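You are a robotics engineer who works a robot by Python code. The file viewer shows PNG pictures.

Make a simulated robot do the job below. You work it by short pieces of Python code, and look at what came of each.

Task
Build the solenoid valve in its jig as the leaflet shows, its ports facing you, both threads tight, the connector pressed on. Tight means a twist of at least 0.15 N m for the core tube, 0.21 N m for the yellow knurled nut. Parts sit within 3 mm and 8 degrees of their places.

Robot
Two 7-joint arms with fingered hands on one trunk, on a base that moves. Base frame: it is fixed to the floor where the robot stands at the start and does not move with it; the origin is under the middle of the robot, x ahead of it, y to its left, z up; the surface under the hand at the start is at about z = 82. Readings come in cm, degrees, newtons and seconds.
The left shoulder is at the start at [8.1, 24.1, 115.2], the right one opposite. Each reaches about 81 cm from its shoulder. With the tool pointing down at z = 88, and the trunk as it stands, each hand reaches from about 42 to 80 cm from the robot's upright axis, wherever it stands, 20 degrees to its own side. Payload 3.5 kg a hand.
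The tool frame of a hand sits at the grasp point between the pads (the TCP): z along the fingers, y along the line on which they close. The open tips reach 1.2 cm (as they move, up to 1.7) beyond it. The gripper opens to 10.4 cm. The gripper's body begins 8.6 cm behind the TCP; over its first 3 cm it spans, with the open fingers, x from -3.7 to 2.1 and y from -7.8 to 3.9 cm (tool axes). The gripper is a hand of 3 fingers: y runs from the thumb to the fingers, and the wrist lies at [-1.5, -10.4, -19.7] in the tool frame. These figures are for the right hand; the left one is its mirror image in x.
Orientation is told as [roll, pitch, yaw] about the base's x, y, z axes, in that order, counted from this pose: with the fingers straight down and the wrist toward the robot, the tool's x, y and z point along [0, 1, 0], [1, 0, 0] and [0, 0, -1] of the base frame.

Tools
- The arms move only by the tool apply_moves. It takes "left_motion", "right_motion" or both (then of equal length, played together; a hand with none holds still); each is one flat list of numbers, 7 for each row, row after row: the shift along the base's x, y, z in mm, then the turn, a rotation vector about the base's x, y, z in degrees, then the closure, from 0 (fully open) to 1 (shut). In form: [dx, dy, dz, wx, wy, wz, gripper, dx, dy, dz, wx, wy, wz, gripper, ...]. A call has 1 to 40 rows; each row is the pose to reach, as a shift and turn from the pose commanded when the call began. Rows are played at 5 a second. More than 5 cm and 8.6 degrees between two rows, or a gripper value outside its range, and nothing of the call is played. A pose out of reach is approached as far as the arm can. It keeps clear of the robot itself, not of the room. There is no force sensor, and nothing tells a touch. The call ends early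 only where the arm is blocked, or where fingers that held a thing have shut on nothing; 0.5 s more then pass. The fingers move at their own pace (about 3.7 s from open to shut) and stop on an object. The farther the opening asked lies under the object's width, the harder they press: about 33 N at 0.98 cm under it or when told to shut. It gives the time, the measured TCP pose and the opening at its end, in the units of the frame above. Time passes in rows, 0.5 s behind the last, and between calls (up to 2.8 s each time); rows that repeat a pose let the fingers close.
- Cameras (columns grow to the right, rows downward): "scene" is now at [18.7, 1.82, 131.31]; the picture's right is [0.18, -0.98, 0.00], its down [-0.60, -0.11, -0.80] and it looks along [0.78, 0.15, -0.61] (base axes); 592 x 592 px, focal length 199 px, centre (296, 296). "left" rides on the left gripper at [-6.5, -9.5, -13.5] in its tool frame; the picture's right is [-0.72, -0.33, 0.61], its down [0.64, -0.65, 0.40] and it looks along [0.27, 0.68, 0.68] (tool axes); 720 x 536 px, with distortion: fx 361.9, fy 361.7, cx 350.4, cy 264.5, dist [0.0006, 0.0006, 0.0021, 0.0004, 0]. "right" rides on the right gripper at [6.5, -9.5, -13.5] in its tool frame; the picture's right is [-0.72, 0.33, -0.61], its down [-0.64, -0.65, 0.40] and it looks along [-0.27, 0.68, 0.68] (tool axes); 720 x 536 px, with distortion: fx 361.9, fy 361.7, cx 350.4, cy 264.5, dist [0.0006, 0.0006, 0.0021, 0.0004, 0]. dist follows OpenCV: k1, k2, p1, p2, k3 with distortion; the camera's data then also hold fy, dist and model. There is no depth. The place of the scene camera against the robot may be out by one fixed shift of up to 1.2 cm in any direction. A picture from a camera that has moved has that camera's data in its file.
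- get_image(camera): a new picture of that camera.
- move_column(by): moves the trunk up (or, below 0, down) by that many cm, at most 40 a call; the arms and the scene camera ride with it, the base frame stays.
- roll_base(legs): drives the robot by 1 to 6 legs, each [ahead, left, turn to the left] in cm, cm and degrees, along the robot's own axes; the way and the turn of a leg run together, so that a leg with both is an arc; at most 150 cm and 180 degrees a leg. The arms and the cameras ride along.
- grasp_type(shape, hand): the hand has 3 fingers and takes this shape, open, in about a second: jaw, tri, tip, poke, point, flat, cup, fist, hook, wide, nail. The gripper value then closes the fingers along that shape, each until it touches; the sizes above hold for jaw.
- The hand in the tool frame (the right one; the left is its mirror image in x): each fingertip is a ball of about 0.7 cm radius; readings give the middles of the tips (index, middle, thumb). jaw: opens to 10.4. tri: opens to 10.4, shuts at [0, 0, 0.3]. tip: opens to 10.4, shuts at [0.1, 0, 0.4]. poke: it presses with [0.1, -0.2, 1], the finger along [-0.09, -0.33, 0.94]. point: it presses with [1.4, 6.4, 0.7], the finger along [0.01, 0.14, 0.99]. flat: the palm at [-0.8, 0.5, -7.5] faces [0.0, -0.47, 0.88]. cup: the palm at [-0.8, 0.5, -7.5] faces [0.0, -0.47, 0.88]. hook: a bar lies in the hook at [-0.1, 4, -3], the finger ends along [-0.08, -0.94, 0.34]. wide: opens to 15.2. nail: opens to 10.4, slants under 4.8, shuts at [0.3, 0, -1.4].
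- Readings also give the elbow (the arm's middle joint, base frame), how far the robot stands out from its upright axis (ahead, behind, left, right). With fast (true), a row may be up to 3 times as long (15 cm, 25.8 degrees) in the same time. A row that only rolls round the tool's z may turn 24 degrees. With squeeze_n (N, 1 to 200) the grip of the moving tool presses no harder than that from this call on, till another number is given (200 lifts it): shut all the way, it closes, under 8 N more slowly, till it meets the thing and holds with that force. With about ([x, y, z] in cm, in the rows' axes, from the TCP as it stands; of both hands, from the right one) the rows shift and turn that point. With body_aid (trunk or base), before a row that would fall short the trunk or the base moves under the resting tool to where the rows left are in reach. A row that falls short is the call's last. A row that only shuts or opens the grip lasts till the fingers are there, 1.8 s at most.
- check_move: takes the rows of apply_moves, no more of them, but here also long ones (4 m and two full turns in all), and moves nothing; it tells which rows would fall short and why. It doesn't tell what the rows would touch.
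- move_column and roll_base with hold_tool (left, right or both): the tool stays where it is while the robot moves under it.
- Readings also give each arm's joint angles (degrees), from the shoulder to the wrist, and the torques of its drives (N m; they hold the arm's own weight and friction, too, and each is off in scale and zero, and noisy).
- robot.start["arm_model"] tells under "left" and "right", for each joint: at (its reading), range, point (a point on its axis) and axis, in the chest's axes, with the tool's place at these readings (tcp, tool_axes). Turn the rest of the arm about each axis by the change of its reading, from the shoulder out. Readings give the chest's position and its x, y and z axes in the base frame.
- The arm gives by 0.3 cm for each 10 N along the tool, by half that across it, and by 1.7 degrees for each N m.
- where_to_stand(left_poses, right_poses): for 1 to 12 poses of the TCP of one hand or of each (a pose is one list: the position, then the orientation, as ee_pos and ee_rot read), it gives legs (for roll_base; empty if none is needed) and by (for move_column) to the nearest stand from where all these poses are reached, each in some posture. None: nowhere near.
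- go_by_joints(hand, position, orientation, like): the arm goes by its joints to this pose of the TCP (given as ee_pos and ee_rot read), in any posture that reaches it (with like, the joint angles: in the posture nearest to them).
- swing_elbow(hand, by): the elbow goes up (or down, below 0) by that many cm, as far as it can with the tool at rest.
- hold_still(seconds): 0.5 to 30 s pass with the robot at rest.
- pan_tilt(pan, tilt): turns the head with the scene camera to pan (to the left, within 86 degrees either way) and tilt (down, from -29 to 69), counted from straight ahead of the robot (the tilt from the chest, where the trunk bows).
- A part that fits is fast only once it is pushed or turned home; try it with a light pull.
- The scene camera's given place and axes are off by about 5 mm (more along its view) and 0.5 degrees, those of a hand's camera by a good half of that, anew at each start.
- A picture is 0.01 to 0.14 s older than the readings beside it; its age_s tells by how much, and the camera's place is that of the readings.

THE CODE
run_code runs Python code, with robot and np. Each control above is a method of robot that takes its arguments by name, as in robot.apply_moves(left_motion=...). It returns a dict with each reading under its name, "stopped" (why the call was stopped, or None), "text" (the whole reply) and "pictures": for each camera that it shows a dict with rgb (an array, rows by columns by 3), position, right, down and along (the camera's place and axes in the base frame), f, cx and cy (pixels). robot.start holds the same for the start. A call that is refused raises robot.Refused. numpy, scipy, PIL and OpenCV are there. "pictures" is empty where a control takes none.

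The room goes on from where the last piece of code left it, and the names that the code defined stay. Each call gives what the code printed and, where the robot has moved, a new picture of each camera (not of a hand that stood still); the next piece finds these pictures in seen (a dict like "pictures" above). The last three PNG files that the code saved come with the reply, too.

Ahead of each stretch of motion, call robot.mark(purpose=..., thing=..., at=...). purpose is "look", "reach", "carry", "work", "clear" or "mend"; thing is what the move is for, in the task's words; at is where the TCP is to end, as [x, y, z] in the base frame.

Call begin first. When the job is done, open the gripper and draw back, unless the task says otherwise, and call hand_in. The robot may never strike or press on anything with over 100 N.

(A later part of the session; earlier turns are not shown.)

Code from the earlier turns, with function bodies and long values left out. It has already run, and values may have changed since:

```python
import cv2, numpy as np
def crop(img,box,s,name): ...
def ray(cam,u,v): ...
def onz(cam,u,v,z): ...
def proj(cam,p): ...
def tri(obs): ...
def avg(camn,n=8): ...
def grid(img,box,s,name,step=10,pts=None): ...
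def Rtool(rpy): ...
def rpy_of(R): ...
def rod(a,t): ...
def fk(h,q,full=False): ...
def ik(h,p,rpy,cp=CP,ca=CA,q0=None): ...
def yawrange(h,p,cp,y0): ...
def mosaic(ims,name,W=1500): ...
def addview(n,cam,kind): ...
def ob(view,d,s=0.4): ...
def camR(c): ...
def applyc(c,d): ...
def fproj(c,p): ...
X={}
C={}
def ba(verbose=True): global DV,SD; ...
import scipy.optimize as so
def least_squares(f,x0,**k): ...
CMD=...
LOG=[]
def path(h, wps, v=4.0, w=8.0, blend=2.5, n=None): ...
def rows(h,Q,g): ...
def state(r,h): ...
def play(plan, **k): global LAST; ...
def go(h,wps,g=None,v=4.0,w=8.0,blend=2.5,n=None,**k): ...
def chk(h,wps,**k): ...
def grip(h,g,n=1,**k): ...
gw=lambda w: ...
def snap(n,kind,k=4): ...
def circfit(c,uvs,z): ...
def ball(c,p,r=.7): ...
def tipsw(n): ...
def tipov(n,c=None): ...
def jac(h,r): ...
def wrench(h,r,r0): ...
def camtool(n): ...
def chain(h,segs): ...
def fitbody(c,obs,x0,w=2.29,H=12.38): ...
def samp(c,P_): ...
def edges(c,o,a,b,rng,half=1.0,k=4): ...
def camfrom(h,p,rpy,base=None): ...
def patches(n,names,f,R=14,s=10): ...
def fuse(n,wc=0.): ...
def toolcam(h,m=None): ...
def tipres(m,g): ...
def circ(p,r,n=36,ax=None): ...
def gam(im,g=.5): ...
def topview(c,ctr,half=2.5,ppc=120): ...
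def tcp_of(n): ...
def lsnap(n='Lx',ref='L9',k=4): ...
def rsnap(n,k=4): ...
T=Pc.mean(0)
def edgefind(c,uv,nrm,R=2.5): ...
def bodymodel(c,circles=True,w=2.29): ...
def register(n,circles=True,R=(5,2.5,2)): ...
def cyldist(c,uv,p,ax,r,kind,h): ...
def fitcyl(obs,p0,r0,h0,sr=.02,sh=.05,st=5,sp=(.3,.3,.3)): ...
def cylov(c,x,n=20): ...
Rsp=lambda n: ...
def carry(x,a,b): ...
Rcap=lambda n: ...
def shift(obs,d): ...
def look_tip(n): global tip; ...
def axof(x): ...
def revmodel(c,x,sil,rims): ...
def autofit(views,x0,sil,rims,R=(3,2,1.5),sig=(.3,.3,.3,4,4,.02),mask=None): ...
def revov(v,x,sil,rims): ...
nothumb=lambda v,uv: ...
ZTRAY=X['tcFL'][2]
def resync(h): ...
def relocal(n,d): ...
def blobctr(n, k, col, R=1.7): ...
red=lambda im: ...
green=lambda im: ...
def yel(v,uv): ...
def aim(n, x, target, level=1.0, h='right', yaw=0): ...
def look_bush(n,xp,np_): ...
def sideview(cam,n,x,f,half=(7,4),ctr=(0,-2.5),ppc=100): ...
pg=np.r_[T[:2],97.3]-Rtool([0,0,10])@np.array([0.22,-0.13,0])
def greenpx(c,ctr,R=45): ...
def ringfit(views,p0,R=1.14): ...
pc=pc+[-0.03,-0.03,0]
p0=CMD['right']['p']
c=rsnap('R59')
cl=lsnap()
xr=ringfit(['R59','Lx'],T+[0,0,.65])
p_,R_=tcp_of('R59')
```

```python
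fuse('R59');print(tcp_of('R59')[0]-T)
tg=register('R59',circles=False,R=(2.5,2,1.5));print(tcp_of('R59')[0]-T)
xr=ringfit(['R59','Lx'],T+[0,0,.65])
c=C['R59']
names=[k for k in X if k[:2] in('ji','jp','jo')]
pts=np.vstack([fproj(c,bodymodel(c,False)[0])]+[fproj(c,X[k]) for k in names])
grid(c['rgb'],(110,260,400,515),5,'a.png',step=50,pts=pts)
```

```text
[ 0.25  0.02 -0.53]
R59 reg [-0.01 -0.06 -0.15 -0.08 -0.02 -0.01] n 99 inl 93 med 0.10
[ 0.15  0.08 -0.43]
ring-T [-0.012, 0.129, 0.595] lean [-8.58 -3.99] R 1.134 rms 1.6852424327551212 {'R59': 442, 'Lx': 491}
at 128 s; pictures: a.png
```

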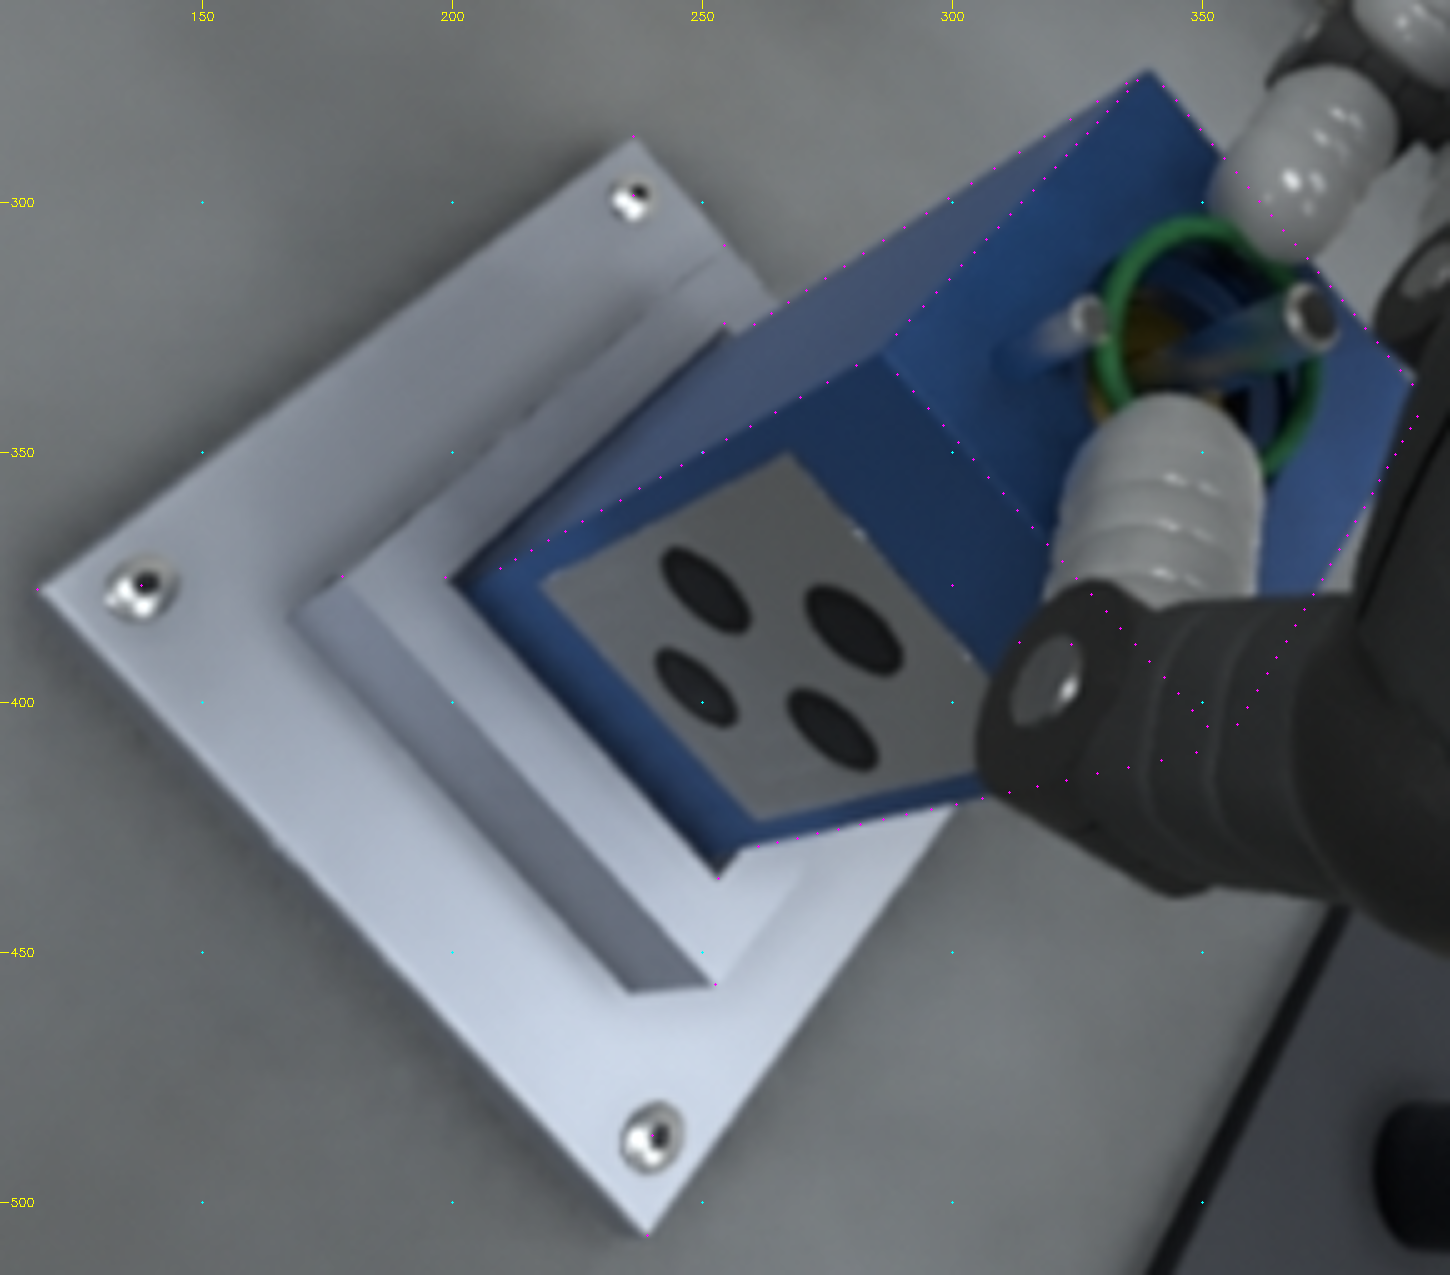

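```python
pc=CMD['right']['p']+[0.0,-0.12,-0.2]
go('right',[(pc,None)],v=.7)
c=rsnap('R60');register('R60',circles=False,R=(3,2,1.5));cl=lsnap();register('Lx',circles=False,R=(2.5,2,1.5))
xr=ringfit(['R60','Lx'],T+[0,0,.4])
p_,R_=tcp_of('R60');print('in tool',R_.T@(xr[:3]-p_),p_-T)
ok=np.linalg.norm((xr[:3]-T)[:2])<0.075
if ok:
    robot.mark(purpose='clear',thing='green O-ring',at=(pc+[0,0,3]).tolist())
    grip('right',gw(3.4),n=2)
    c=rsnap('R61');register('R61',circles=False,R=(3,2,1.5));cl=lsnap();register('Lx',circles=False,R=(2.5,2,1.5))
    xr=ringfit(['R61','Lx'],T+[0,0,0])
mosaic([grid(gam(c['rgb'],.7),(290,250,420,390),5,None,step=20),grid(gam(cl['rgb'],.7),(470,110,610,230),6,None,step=20)],'a.png')
```

```text
right t 128.4 cmd [57.35  8.71 94.94] [ 0.  0. 10.] err [ 0.03 -0.06 -0.01] [-0.2 -0.3  0.2] w 1.91 stopped None
   tips [[0.32, 1.55, -1.4], [-0.79, -0.39, -5.35], [0.19, -1.85, -1.54]] q [102.0, 2.5, -92.9, 100.8, 54.2, -86.4, 90.2] tau [11.21, 0.93, 5.36, 1.72, -0.58, 0.22, -0.13] chest [ 16.15  -0.02 115.58]
R60 reg [-0.02 -0.01 -0.04 -0.19 -0.15 -0.02] n 103 inl 96 med 0.11
Lx reg [ 0.02 -0.01  0.01 -0.    0.01  0.01] n 86 inl 75 med 0.09
ring-T [0.027, -0.068, 0.493] lean [-8.86 -3.87] R 1.134 rms 1.7123992596768909 {'R60': 459, 'Lx': 492}
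in tool [ 0.08 -0.17 -1.03] [ 0.21 -0.12 -0.54]
right t 129.8 cmd [57.35  8.71 94.94] [ 0.  0. 10.] err [ 0.03 -0.06 -0.01] [-0.2 -0.3  0.2] w 3.43 stopped None
   tips [[0.2, 2.39, -1.33], [-0.79, -0.46, -4.8], [0.17, -2.49, -1.5]] q [102.0, 2.5, -92.9, 100.8, 54.2, -86.4, 90.2] tau [11.47, 0.43, 5.48, 1.17, -0.59, 0.15, -0.21] chest [ 16.15  -0.01 115.58]
R61 reg [-0.06  0.01 -0.04 -0.1  -0.03 -0.16] n 110 inl 104 med 0.11
Lx reg [ 0.04 -0.21  0.03 -0.55  0.02  0.22] n 96 inl 91 med 0.10
ring-T [0.013, -0.074, 0.007] lean [-1.55 -0.86] R 1.139 rms 1.701677949696473 {'R61': 415, 'Lx': 525}
at 130 s; pictures: scene, right, a.png
```

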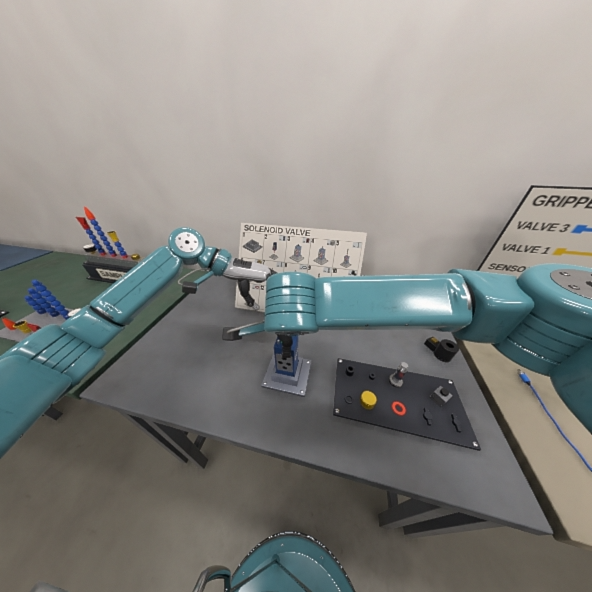

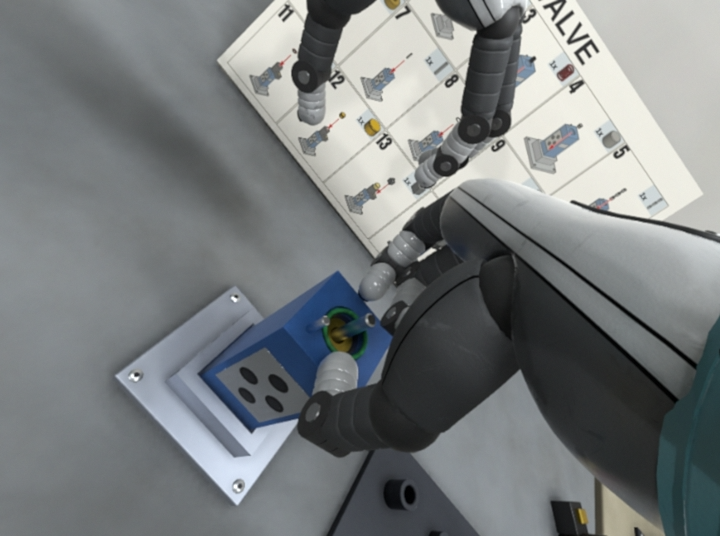

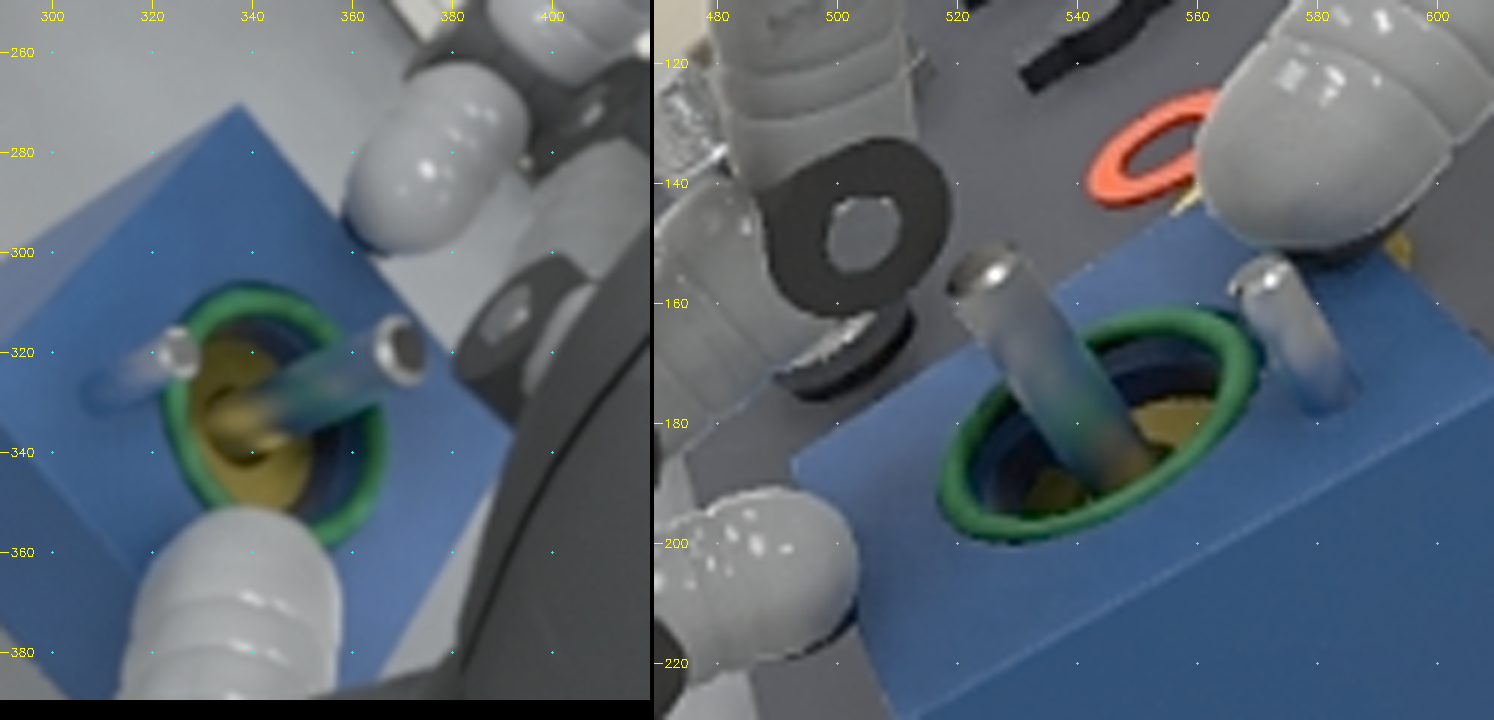

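```python
ims=[]
ft=np.array([59.31,-18.25,86.5])
res=[]
for n in C:
    c=C[n]
    if 'rgb' not in c: continue
    q=ft-c['position']
    if q@c['along']<=0: continue
    uv=fproj(c,ft)[0]
    if 20<uv[0]<700 and 20<uv[1]<516: res.append((np.linalg.norm(q),n,uv))
res.sort(key=lambda a:a[0]);print([(n,round(d,1),uv.astype(int).tolist()) for d,n,uv in res])
for h,p,o,r in LOG:
    if h=='right': print(r['time'],p,o,r['right_gripper_width'],r['right_fingertips'])
```

```text
, [331, 223]), ('R38', 13.6, [331, 225]), ('R39', 14.6, [309, 237]), ('R33', 14.7, [304, 257]), ('R34', 14.8, [304, 258]), ('R35', 15.6, [289, 268]), ('R32', 15.8, [286, 273]), ('R36', 16.0, [293, 257]), ('R4', 16.9, [319, 222]), ('R5', 16.9, [318, 222]), ('R3', 18.1, [301, 240]), ('R50', 18.1, [446, 409]), ('R49', 18.2, [447, 409]), ('R48', 19.1, [418, 414]), ('R2', 20.0, [282, 260]), ('R55', 22.3, [457, 221]), ('R56', 22.3, [457, 220]), ('R54', 22.9, [438, 231]), ('R57', 23.5, [418, 243]), ('R27', 25.7, [419, 495]), ('R26', 26.7, [404, 491]), ('R1', 40.7, [155, 459]), ('R24', 41.6, [502, 491]), ('R23', 41.8, [503, 485]), ('L7', 42.6, [293, 187]), ('L8', 42.7, [294, 187]), ('R0', 43.1, [220, 366]), ('R22', 43.4, [470, 490]), ('R25', 43.6, [470, 493]), ('L6', 43.9, [309, 199]), ('Lx', 48.9, [486, 144]), ('L9', 49.0, [487, 147]), ('S1', 57.1, [398, 373]), ('Sx', 57.2, [398, 373]), ('S6', 57.4, [398, 373]), ('S0', 63.0, [391, 341])]
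24.8 [ 55.65 -21.47  88.5 ] [  0.   0. -15.] 3.07 [[0.6, 2.17, 0.37], [-1.12, 2.27, 0.41], [0.03, -2.34, 0.29]]
30.1 [ 55.69 -21.75  86.2 ] [  0.   0. -15.] 2.36 [[0.01, 1.82, 0.4], [-0.86, -0.38, -4.8], [0.02, -1.87, 0.31]]
31.4 [ 55.71 -21.75  84.51] [  0.   0. -15.] 1.63 [[-0.01, 1.64, 0.41], [-0.94, -0.22, -4.66], [-0.09, -1.81, 0.3]]
32.5 [ 55.71 -21.75  84.51] [  0.   0. -15.] 0.82 [[0.16, 1.02, 0.4], [-0.87, -0.28, -5.1], [0.09, -1.33, 0.26]]
36.0 [57.17  8.78 97.6 ] [ 0.  0. 10.] 0.82 [[0.16, 1.02, 0.4], [-0.95, -0.32, -5.16], [0.09, -1.33, 0.26]]
37.1 [57.15  8.92 96.67] [ 0.  0. 10.] 0.83 [[0.16, 1.02, 0.4], [-0.95, -0.32, -5.16], [0.09, -1.33, 0.26]]
37.8 [57.17  8.92 96.61] [ 0.  0. 10.] 0.96 [[0.16, 1.02, 0.4], [-0.88, -0.43, -5.11], [0.09, -1.33, 0.26]]
39.0 [57.17  8.92 96.61] [ 0.  0. 10.] 2.07 [[0.08, 1.61, 0.22], [-0.88, -0.43, -5.11], [0.0, -1.82, 0.31]]
42.2 [56.18 -6.64 85.5 ] [ 0.  -3.5 82. ] 1.88 [[0.09, 1.66, 0.37], [-0.8, -0.35, -4.63], [0.0, -1.82, 0.31]]
43.1 [56.17 -6.77 83.76] [ 0.  -3.5 82. ] 1.92 [[0.09, 1.66, 0.37], [-0.8, -0.35, -4.63], [0.0, -1.82, 0.31]]
44.3 [56.17 -6.77 83.76] [ 0.  -3.5 82. ] 0.46 [[0.09, 1.13, 0.39], [-0.79, -0.34, -5.03], [-0.02, -1.36, 0.44]]
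45.2 [56.17 -6.77 85.26] [ 0.  -3.5 82. ] 0.49 [[0.09, 1.13, 0.39], [-0.79, -0.34, -5.03], [-0.02, -1.36, 0.44]]
48.4 [57.17  8.83 97.35] [ 0.  -3.5 10. ] 0.56 [[0.09, 1.13, 0.39], [-0.8, -0.3, -5.13], [0.02, -1.24, 0.27]]
49.2 [57.32  8.83 96.89] [ 0.  -3.5 10. ] 0.56 [[0.09, 1.13, 0.39], [-0.8, -0.3, -5.13], [0.02, -1.24, 0.27]]
49.8 [57.32  8.79 96.86] [ 0.  -3.5 10. ] 0.76 [[0.12, 0.96, 0.31], [-0.85, -0.42, -5.03], [0.02, -1.24, 0.27]]
50.1 [57.33  8.81 96.82] [ 0.  -3.5 10. ] 0.83 [[0.13, 1.12, 0.42], [-0.85, -0.42, -5.03], [0.02, -1.24, 0.27]]
50.6 [57.27  8.85 96.82] [ 0.  -3.5 10. ] 0.84 [[0.13, 1.12, 0.42], [-0.85, -0.42, -5.03], [0.02, -1.24, 0.27]]
51.3 [57.2   8.83 96.74] [ 0.  -3.5 10. ] 0.83 [[0.13, 1.12, 0.42], [-0.89, -0.39, -4.87], [0.02, -1.24, 0.27]]
52.4 [57.2   8.83 96.74] [ 0.  -3.5 10. ] 1.75 [[-0.04, 1.61, 0.45], [-0.89, -0.39, -4.87], [0.01, -1.84, 0.31]]
53.5 [50.99  6.27 98.68] [ 0.  0. 10.] 1.74 [[0.0, 1.74, 0.37], [-0.87, -0.47, -4.72], [0.01, -1.84, 0.31]]
57.0 [50.6   6.31 95.28] [ 0.  0. 10.] 0.0 [[1.39, 6.48, -0.13], [-0.98, -0.7, -5.79], [1.75, 3.08, -2.74]]
58.4 [51.16  6.55 95.28] [ 0.  0. 10.] 9.61 [[1.34, 6.1, -0.03], [-0.98, -0.7, -5.79], [1.75, 3.08, -2.74]]
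59.6 [51.06  6.55 98.88] [ 0.  0. 10.] 9.61 [[1.31, 6.21, 0.01], [-0.98, -0.7, -5.79], [1.75, 3.08, -2.74]]
63.7 [59.89 -7.16 91.95] [ 0.  0. 10.] 2.15 [[0.01, 1.89, 0.34], [-0.91, -0.35, -4.72], [0.04, -1.93, 0.25]]
64.6 [60.01 -7.17 90.55] [ 0.  0. 10.] 2.15 [[0.01, 1.89, 0.34], [-0.91, -0.35, -4.72], [0.04, -1.93, 0.25]]
66.1 [60.01 -7.17 90.55] [ 0.  0. 10.] 0.31 [[0.07, 1.01, 0.52], [-0.82, -0.27, -5.21], [-0.01, -1.15, 0.46]]
69.7 [ 57.25   8.81 103.72] [ 0.  0. 10.] 0.28 [[0.07, 1.01, 0.52], [-0.87, -0.19, -5.79], [0.01, -1.17, 0.3]]
71.3 [ 57.25   8.71 101.52] [ 0.  0. 10.] 0.28 [[0.07, 1.01, 0.52], [-0.87, -0.19, -5.79], [0.01, -1.17, 0.3]]
73.7 [57.17  8.74 97.05] [ 0.  0. 10.] 0.28 [[0.07, 1.01, 0.52], [-0.87, -0.19, -5.79], [0.01, -1.17, 0.3]]
75.4 [57.17  8.74 97.05] [ 0.  0. 10.] 2.87 [[0.0, 2.13, 0.42], [-0.9, -0.4, -4.9], [0.03, -2.19, 0.27]]
78.5 [ 58.85 -22.35  85.34] [ 0.  0. -8.] 2.87 [[0.0, 2.13, 0.42], [-0.89, -0.35, -4.78], [0.03, -2.19, 0.27]]
79.3 [ 58.78 -22.33  83.83] [ 0.  0. -8.] 2.54 [[0.03, 1.88, 0.34], [-0.89, -0.35, -4.78], [0.01, -2.1, 0.32]]
80.5 [ 58.78 -22.33  83.83] [ 0.  0. -8.] 1.53 [[0.03, 1.39, 0.4], [-0.79, -0.39, -4.98], [0.05, -1.7, 0.2]]
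81.8 [ 58.78 -22.33  85.13] [ 0.  0. -8.] 0.03 [[0.15, 0.46, 0.43], [-0.85, -0.46, -4.7], [0.01, -1.07, 0.31]]
83.0 [ 58.2  -22.47  86.3 ] [ 0.  0. -8.] 1.84 [[-0.06, 1.58, 0.4], [-0.85, -0.46, -4.7], [0.01, -1.79, 0.3]]
88.3 [ 58.2  -22.47  85.1 ] [ 0.  0. -8.] 2.95 [[0.22, 2.18, -1.4], [-0.93, -0.37, -4.77], [0.14, -2.16, -1.5]]
89.8 [ 58.26 -22.52  81.87] [ 0.  0. -8.] 2.97 [[0.26, 2.16, -1.38], [-0.93, -0.37, -4.77], [0.1, -2.28, -1.47]]
90.4 [ 58.26 -22.48  81.72] [ 0.  0. -8.] 2.97 [[0.26, 2.06, -1.49], [-0.93, -0.37, -4.77], [0.21, -2.17, -1.51]]
92.1 [ 58.26 -22.48  81.72] [ 0.  0. -8.] 1.48 [[0.3, 1.27, -1.37], [-0.87, -0.42, -5.32], [0.32, -1.56, -1.47]]
93.1 [ 58.26 -22.48  83.32] [ 0.  0. -8.] 1.39 [[0.35, 1.36, -1.39], [-0.87, -0.41, -5.49], [0.32, -1.56, -1.47]]
96.5 [57.17  8.57 95.24] [ 0.  0. 10.] 1.39 [[0.37, 1.22, -1.42], [-0.87, -0.41, -5.49], [0.32, -1.56, -1.47]]
97.5 [57.47  8.52 94.89] [ 2.27  0.21 10.  ] 1.39 [[0.37, 1.22, -1.42], [-0.87, -0.41, -5.49], [0.32, -1.56, -1.47]]
98.1 [57.34  8.54 94.77] [ 2.27  0.21 10.  ] 1.39 [[0.37, 1.22, -1.42], [-0.87, -0.41, -5.49], [0.32, -1.56, -1.47]]
98.9 [57.28  8.61 94.77] [ 2.27  0.21 10.  ] 1.46 [[0.37, 1.22, -1.42], [-0.77, -0.33, -5.36], [0.23, -1.63, -1.55]]
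99.4 [57.28  8.67 94.82] [ 2.27  0.21 10.  ] 1.53 [[0.37, 1.22, -1.42], [-0.84, -0.42, -5.08], [0.12, -1.6, -1.61]]
100.7 [57.28  8.67 94.82] [ 2.27  0.21 10.  ] 2.71 [[0.18, 1.98, -1.4], [-0.84, -0.42, -5.08], [0.2, -2.14, -1.68]]
103.0 [56.24  8.36 95.1 ] [ 2.27  0.21 10.  ] 2.71 [[0.18, 1.98, -1.4], [-0.83, -0.4, -4.75], [0.2, -2.14, -1.68]]
103.9 [56.09  8.36 94.65] [ 2.27  0.21 10.  ] 2.78 [[0.23, 2.06, -1.4], [-0.83, -0.4, -4.75], [0.2, -2.14, -1.68]]
106.6 [ 59.7  -12.95  85.67] [ 0.  0. 10.] 1.73 [[0.33, 1.61, -1.36], [-0.95, -0.37, -4.84], [0.2, -1.56, -1.52]]
107.7 [ 59.64 -12.88  84.08] [ 0.  0. 10.] 1.73 [[0.33, 1.61, -1.36], [-0.95, -0.37, -4.84], [0.2, -1.56, -1.52]]
109.2 [ 59.64 -12.88  84.08] [ 0.  0. 10.] 0.23 [[0.37, 0.59, -1.28], [-0.88, -0.39, -5.24], [0.29, -1.19, -1.5]]
112.7 [57.25  8.56 97.25] [ 0.  0. 10.] 0.24 [[0.37, 0.59, -1.28], [-0.97, -0.4, -5.37], [0.33, -1.13, -1.47]]
114.2 [57.48  8.81 95.72] [ 0.42 -3.06  9.99] 0.24 [[0.37, 0.59, -1.28], [-0.97, -0.4, -5.37], [0.33, -1.13, -1.47]]
114.8 [57.48  8.73 95.47] [ 0.42 -3.06  9.99] 0.24 [[0.37, 0.59, -1.28], [-0.97, -0.4, -5.37], [0.33, -1.13, -1.47]]
116.2 [57.48  8.73 95.47] [ 0.42 -3.06  9.99] 3.46 [[0.22, 2.45, -1.32], [-0.92, -0.38, -4.81], [0.11, -2.55, -1.51]]
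119.4 [ 52.21 -23.6   83.95] [ 0.  0. 50.] 3.41 [[0.22, 2.45, -1.32], [-0.92, -0.38, -4.81], [0.11, -2.55, -1.51]]
120.5 [ 52.23 -23.63  82.35] [ 0.  0. 50.] 3.41 [[0.22, 2.45, -1.32], [-0.92, -0.38, -4.81], [0.11, -2.55, -1.51]]
121.8 [ 52.23 -23.63  82.35] [ 0.  0. 50.] 1.99 [[0.27, 1.6, -1.38], [-0.83, -0.33, -5.14], [0.19, -1.85, -1.54]]
123.3 [ 52.23 -23.63  85.35] [ 0.  0. 50.] 1.91 [[0.27, 1.6, -1.38], [-0.79, -0.39, -5.35], [0.19, -1.85, -1.54]]
126.6 [57.27  8.64 97.3 ] [ 0.  0. 10.] 1.91 [[0.32, 1.55, -1.4], [-0.79, -0.39, -5.35], [0.19, -1.85, -1.54]]
127.9 [57.35  8.83 95.14] [ 0.  0. 10.] 1.91 [[0.32, 1.55, -1.4], [-0.79, -0.39, -5.35], [0.19, -1.85, -1.54]]
128.4 [57.35  8.71 94.94] [ 0.  0. 10.] 1.91 [[0.32, 1.55, -1.4], [-0.79, -0.39, -5.35], [0.19, -1.85, -1.54]]
129.8 [57.35  8.71 94.94] [ 0.  0. 10.] 3.43 [[0.2, 2.39, -1.33], [-0.79, -0.46, -4.8], [0.17, -2.49, -1.5]]
at 130 s; pictures: none, as the robot has not moved
```

```python
def crop(n,p,R,s,g=.8,pts=None,step=20):
    u,v=fproj(C[n],p)[0];return grid(gam(C[n]['rgb'],g),(u-R,v-R,u+R,v+R),s,None,step,pts)
mosaic([crop(n,ft,125,3,step=50) for n in ('R39','R35','R4','R50')],'a.png',W=1520)
import os;print([f for f in os.listdir('.') if f.endswith('png')])
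print([k for k in X if k[0]=='g'],X['g22'],X['g32'],X['g42'],X['g31'],X['sBL'],X['sBR'])
# rectified leaflet from several views
o=X['g32'];ex=(X['g42']-X['g22']);ex/=np.linalg.norm(ex);ey=X['g32']-X['g31'];ey-=ex*(ey@ex);ey/=np.linalg.norm(ey)
def leaf(n,u0,u1,v0,v1,ppc=40):
    us=np.arange(u0,u1,1/ppc);vs=np.arange(v0,v1,1/ppc)
    return samp(C[n],o+us[None,:,None]*ex+vs[:,None,None]*ey).astype(np.uint8)
LO=(o.copy(),ex.copy(),ey.copy())
mosaic([leaf(n,-17,25,-10,10,36) for n in ('R54','R50')],'b.png')
```

```text
['a.png', 'c.png', 'b.png']
['g22', 'g31', 'g32', 'g41', 'g42'] [83.33 16.31 90.61] [82.96  8.24 90.64] [82.68  0.24 90.6 ] [87.39  8.09 98.31] [79.43 33.52 82.44] [77.48 -8.5  82.44]
at 130 s; pictures: a.png, b.png
```

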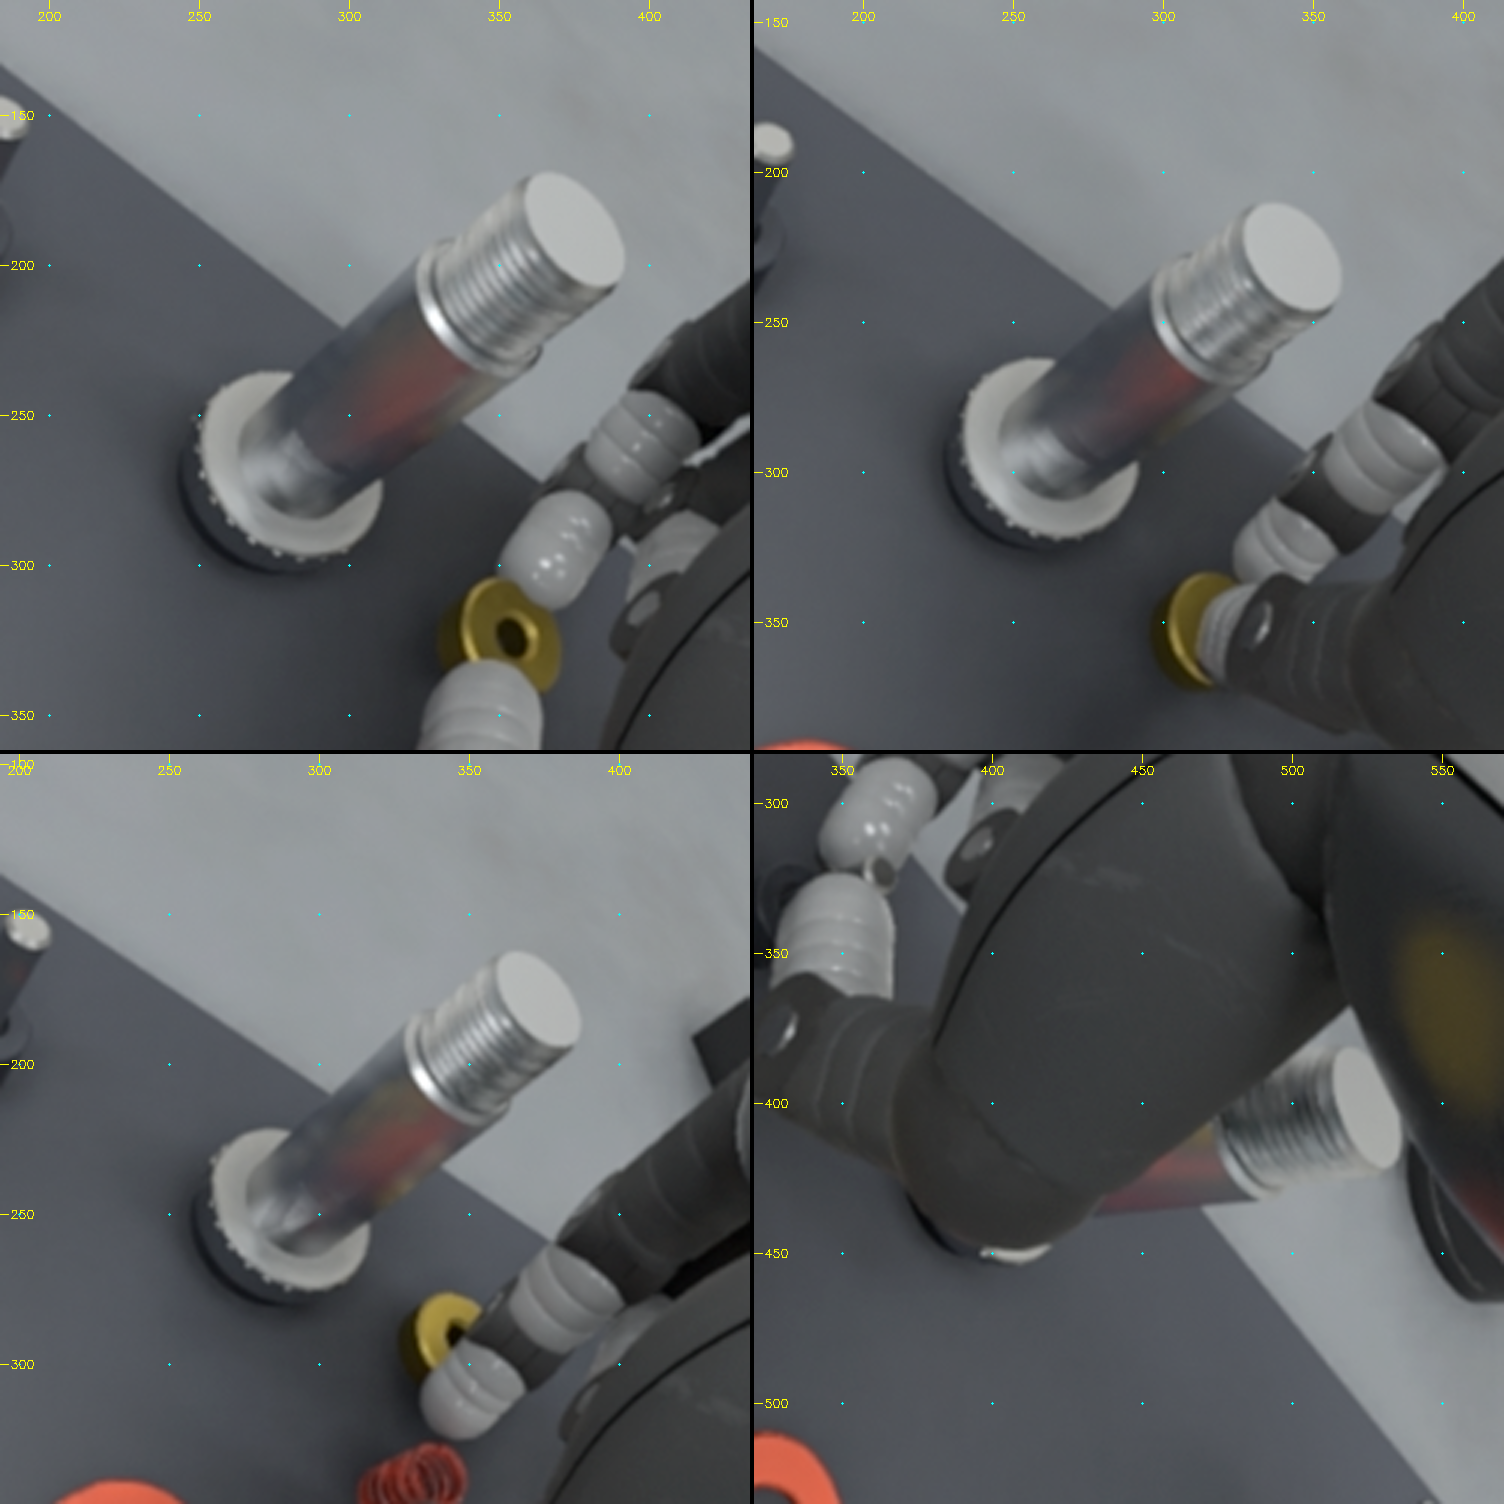

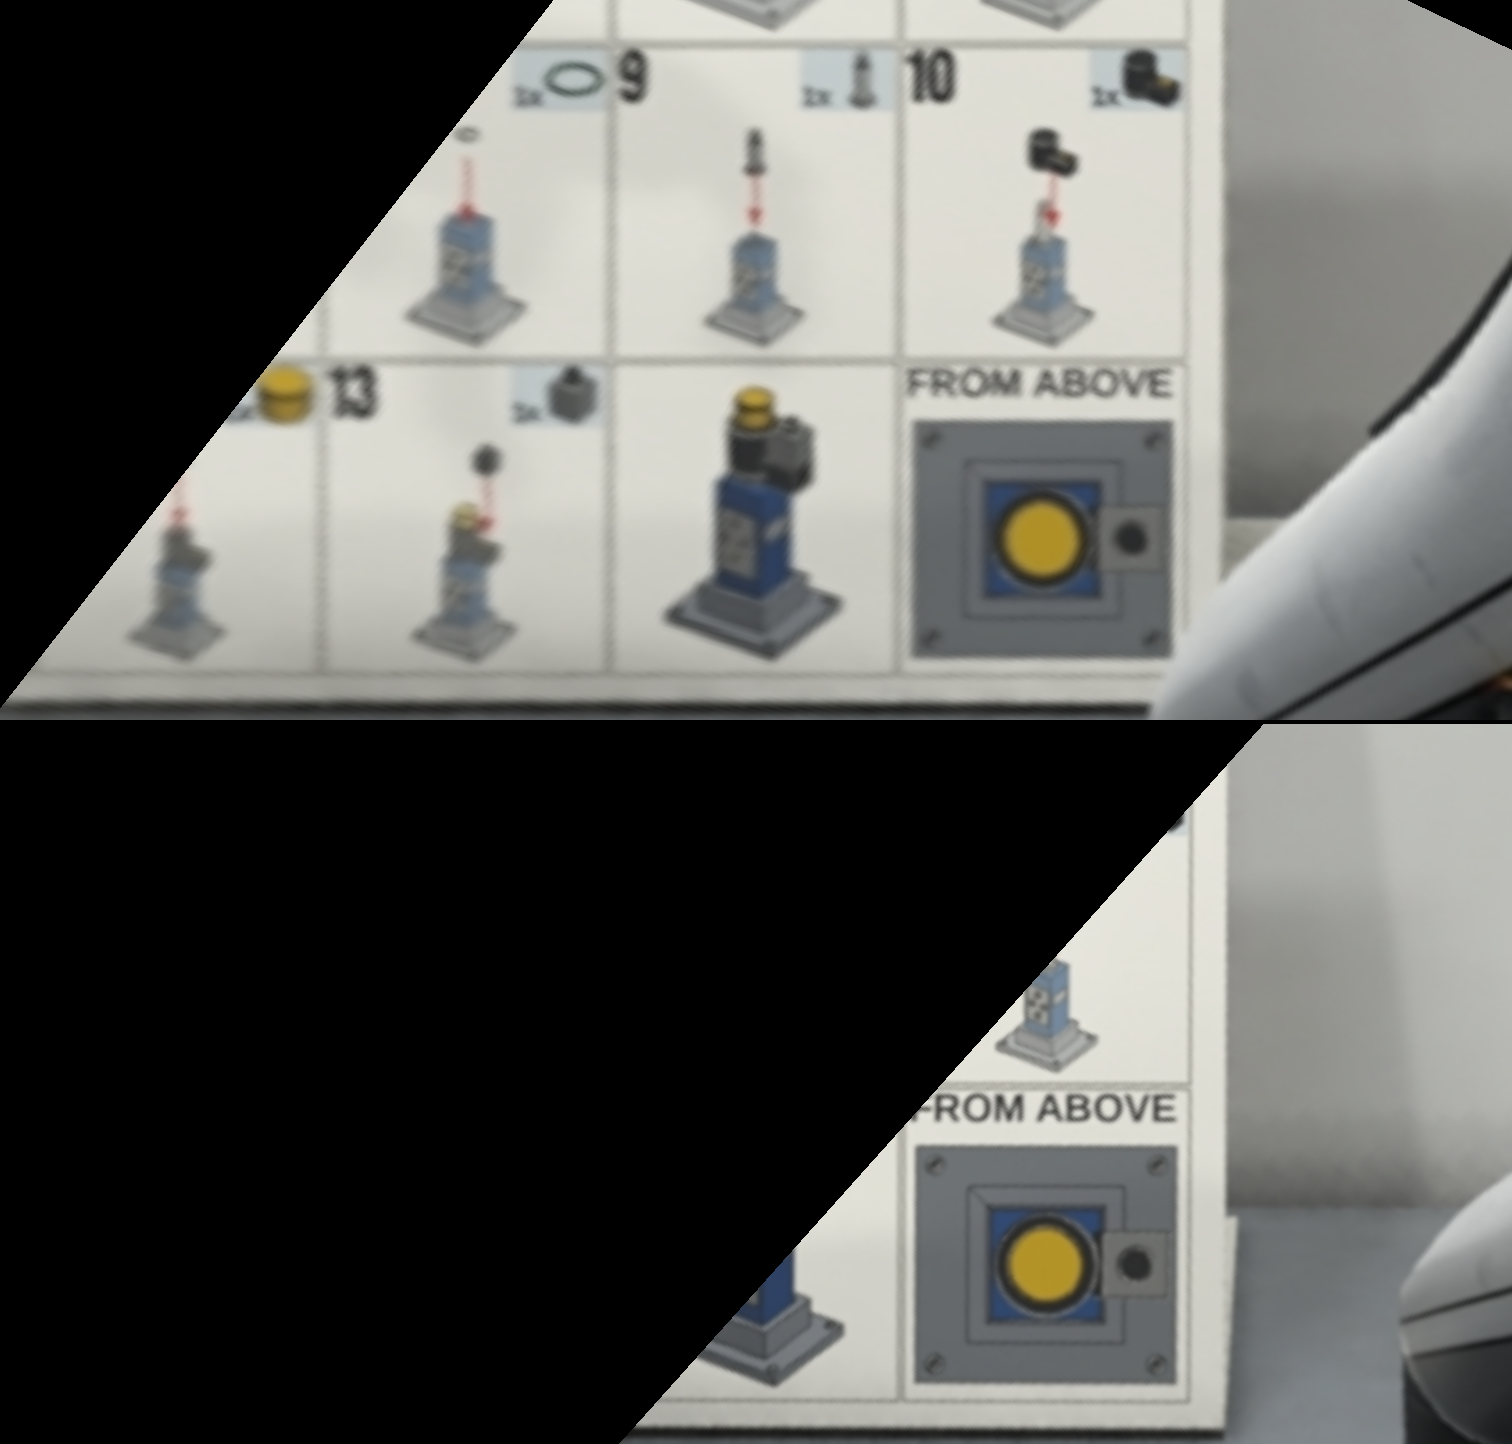

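```python
from scipy.ndimage import map_coordinates, gaussian_filter1d
def rimfit(views,p,r,sides=(1,-1),R=(4,2,1.5),sr=.3):
    x=np.r_[p,0,0,0.];x0=x.copy()
    for R_ in R:
        dat={}
        for v in views:
            c=C[v];Pp,Tg=revmodel(c,x,[],[(0,r,sides)]);uv=fproj(c,Pp);t=fproj(c,Pp+.01*Tg)-uv;t/=np.linalg.norm(t,axis=1)[:,None];nr=t[:,::-1]*[1,-1]
            s,g,A,B_=edgefind(c,uv,nr,R_);ok=(g>4);dat[v]=(ok,(uv+nr*s[:,None])[ok],nr[ok])
        f=lambda x:np.concatenate([((fproj(C[v],revmodel(C[v],x,[],[(0,r,sides)])[0][o])-tg)*nr).sum(1)/.4 for v,(o,tg,nr) in dat.items()]+[(x-x0)/[.3,.3,.3,.01,.01,sr]])
        o=so.least_squares(f,x,loss='cauchy',f_scale=max(1,R_-.5));x=o.x
    print(np.round(x[:3],3).tolist(),'r %.3f'%(r+x[5]),'med %.2f'%np.median(abs(o.fun[:-6]*.4)));return x
vs=['R39','R35','R4','R50','R2']
rimfit(vs,[59.31,-18.25,90.2],.68)
rimfit(['R39','R35','R4','R2'],[59.31,-18.25,83.95],1.45)
TSIL=[(1.0,4.3,.82)];TRIM=[(6.25,.68,(1,-1)),(0,1.45,(1,))]
xt=autofit(['R39','R35','R4'],[59.31,-18.25,83.95,0,0,0],TSIL,TRIM);print(xt)
mosaic([crop(n,ft,90,4,step=50,pts=np.vstack([revov(n,xt,TSIL,TRIM),fproj(C[n],circ([xt[0],xt[1],ZTRAY],1.5)),fproj(C[n],circ(xt[:3]+[0,0,4.55],.82))])) for n in ('R39','R4')]+[crop('Lx',ft-[0,0,2],30,10)],'a.png',W=1520)
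pj=np.r_[T[:2],99.6]
chk('right',[([57.2,8.7,101],None),([59.3,-18.25,94],70),([59.3,-18.25,87.4],70),([59.3,-18.25,104],90),(pj+[0,0,4],150),(pj,150)],v=15,w=25)
chk('right',[(pj,170)],v=15,w=8)
chk('right',[(pj,150),(pj,-90)],v=15,w=12)
```

```text
[59.381, -18.342, 90.165] r 0.726 med 0.36
[59.519, -18.395, 83.566] r 1.537 med 0.36
base-T [2.285, -27.16, -11.684] lean [ 1.29 -0.82] dr 0.082 n {'R39': 65, 'R35': 84, 'R4': 75} inl 111 med 0.62
[ 59.39 -18.32  83.8    1.29  -0.82   0.08]
every row is in reach
right fingertips at the last pose, as now bent (base frame): [[54.9, 9.9, 101.1], [57.8, 9.3, 104.5], [59.1, 7.4, 101.2]]
right hand would fall short: row 21, 22 (row 21: joint 2 at its end (1 is at the shoulder); short by 0.3 cm and 6.0 degrees; the last pose is in reach with the trunk moved by -10.0 cm; with body_aid the robot looks for a place from which the rows are in reach)
right fingertips at the last pose, as now bent (base frame): [[54.7, 9.1, 101.1], [57.6, 9.6, 104.5], [59.5, 8.2, 101.2]]
right hand would fall short: row 32, 33, 34 (row 32: joint 2, 6 at its end (1 is at the shoulder); short by 0.1 cm and 11.0 degrees; no clear posture reaches the last pose from here; it does with the base 7.1 cm ahead and 7.1 to the left; it does with the tool turned by [15.0, 0.0, 0.0] degrees about the base axes; with body_aid the robot looks for a place from which the rows are in reach)
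right fingertips at the last pose, as now bent (base frame): [[57.3, 6.5, 101.1], [56.3, 9.3, 104.5], [57.3, 11.4, 101.2]]
at 130 s; pictures: scene, a.png
```

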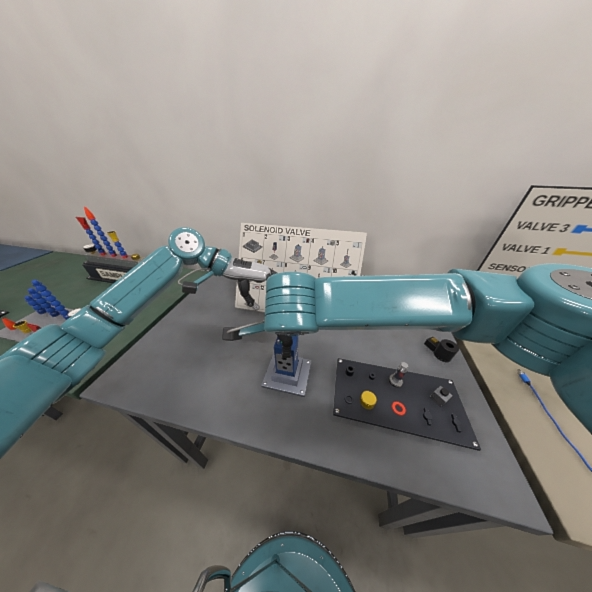

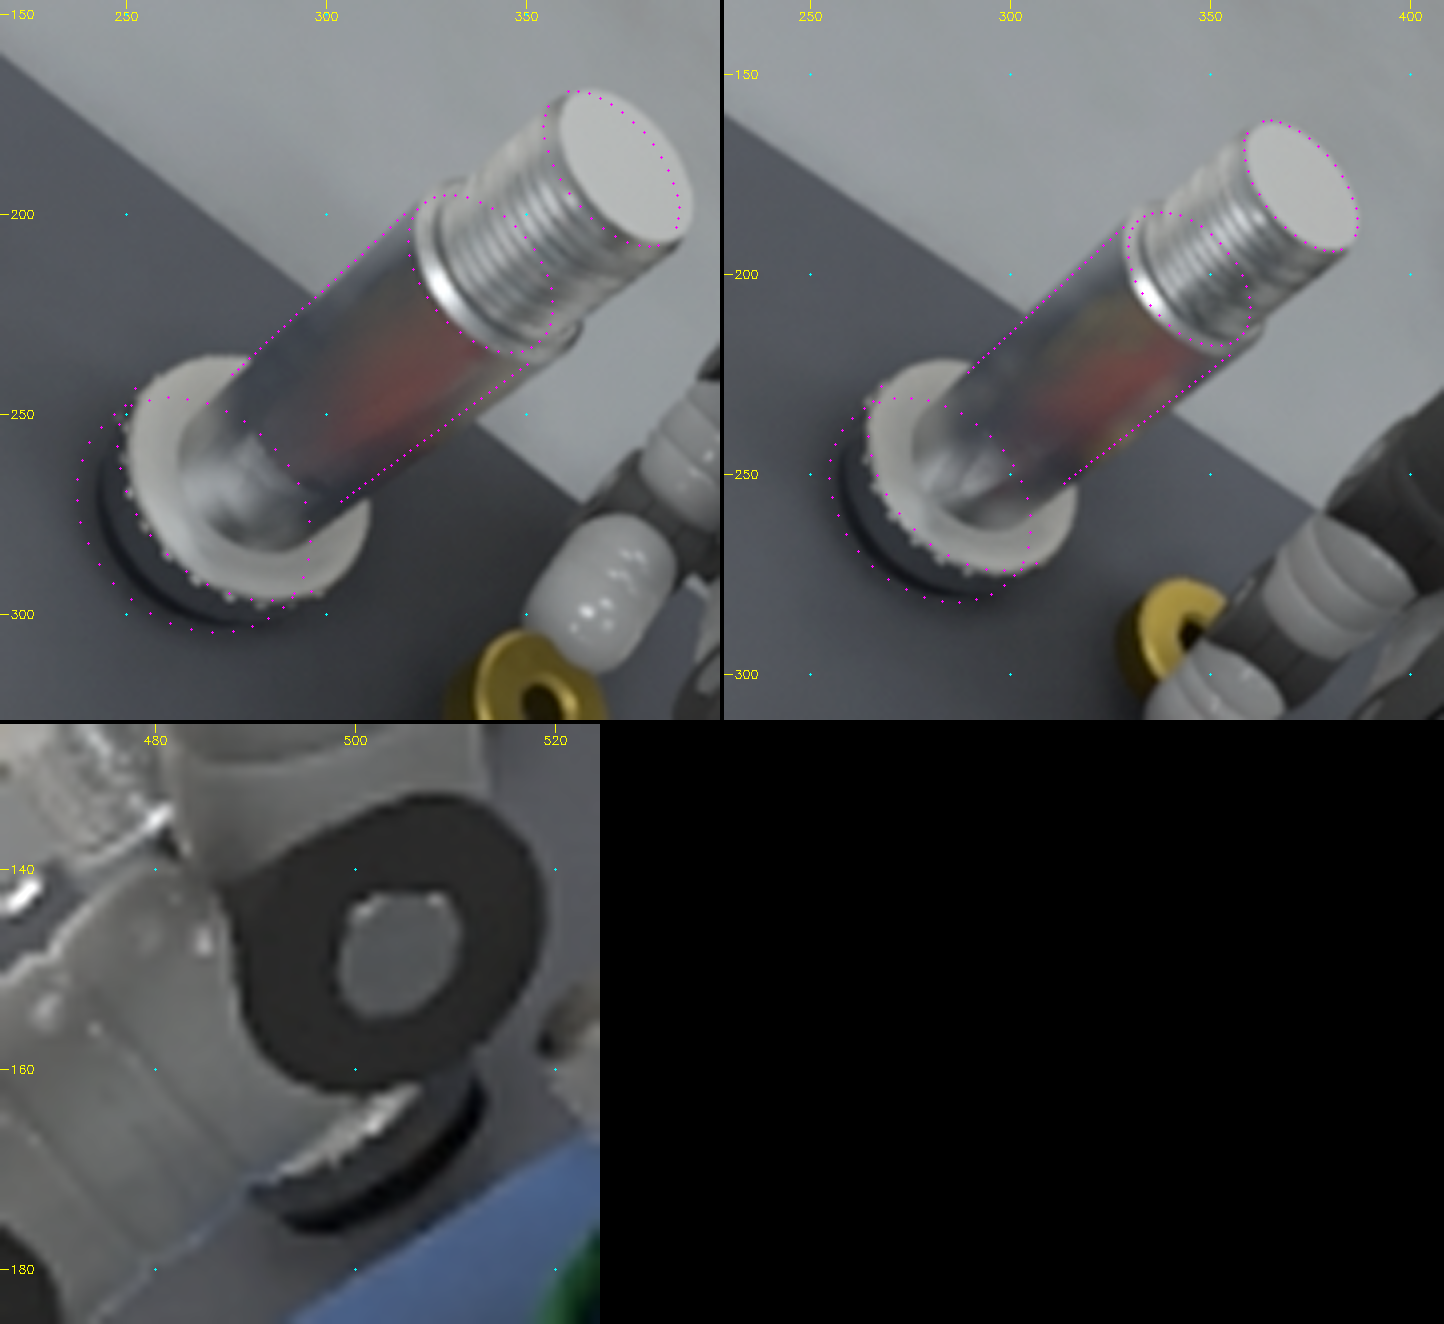

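```python
ptb=np.r_[59.34,-18.29,87.4]-Rtool([0,0,70])@np.array([-0.2,-0.05,0])
robot.mark(purpose='reach',thing='core tube',at=ptb.tolist())
p0=CMD['right']['p']
Q,ns=chain('right',[([(p0+[0,0,4.2],None),([58,-3,99],35),(np.r_[ptb[:2],95.5],68),(np.r_[ptb[:2],92.6],70)],dict(v=3.2,blend=2.0))])
play({'right':(Q,None)},squeeze_n=200)
LAST=robot.grasp_type(shape='tri',hand='right');CMD['right']['g']=0;state(LAST,'right')
c=rsnap('R62')
for k in X:
    uv=fproj(c,X[k])[0]
    if 0<uv[0]<720 and 0<uv[1]<536 and (X[k]-c['position'])@c['along']>0: print(k,uv)
patches('R62',['trayNL','trayFL','trayFR','trayNR','jigFR','jigNR','jigNL','jigFL','sBR','tcFL'],'a.png')
```

```text
right t 132.6 cmd [ 59.17 -18.17  92.6 ] [ 0.  0. 70.] err [ 0.04 -0.16  0.12] [-0.2  0.  -0.3] w 3.41 stopped None
   tips [[0.2, 2.39, -1.33], [-0.79, -0.46, -4.8], [0.17, -2.49, -1.5]] q [91.2, 57.2, -84.2, 106.9, 99.6, -55.5, -24.9] tau [10.19, 0.63, 5.8, 2.07, 0.1, 0.69, -0.14] chest [ 16.13  -0.02 115.62]
right t 133.5 cmd [ 59.17 -18.17  92.6 ] [ 0.  0. 70.] err [ 0.04 -0.13  0.16] [-0.3  0.1 -0.3] w 10.08 stopped None
   tips [[0.8, 5.69, 0.34], [-0.92, 5.66, 0.52], [0.22, -5.78, 0.16]] q [91.3, 57.1, -84.2, 107.0, 99.4, -55.6, -24.7] tau [10.37, 0.91, 5.88, 1.63, 0.26, 0.73, -0.18] chest [ 16.14  -0.01 115.62]
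bush [236.05 437.33]
cap [251.73 214.9 ]
g22 [491.27 150.95]
g31 [581.7  176.08]
g32 [499.67 192.22]
g41 [598.06 233.9 ]
g42 [509.65 243.11]
jiFL [325.41  94.12]
jiFR [318.55 121.46]
jiNL [285.25  62.9 ]
jiNR [274.45  89.7 ]
jigFL [327.53 108.52]
jigFR [315.22 160.65]
jigNL [263.71  60.24]
jigNR [239.63 110.73]
joFL [332.41  94.65]
jpFL [332.87 109.82]
jpFR [319.44 170.59]
nut [201.8  234.26]
oring [ 97.85 446.8 ]
pin [294.41 285.26]
sBL [421.27 102.06]
sBR [426.87 322.28]
sTL [629.89  38.22]
spool [343.37 192.85]
spring [191.63 416.83]
tcFL [329.02 235.3 ]
trayFL [322.22 237.15]
trayNL [177.22 157.47]
tube [314.37 347.38]
washer [154.55 339.78]
joNL [279.83  53.42]
joNR [264.55  88.68]
jpNL [258.28  53.13]
jpNR [229.   111.77]
tFL [387.34  12.83]
tFR [385.73  37.28]
at 134 s; pictures: scene, right, a.png
```

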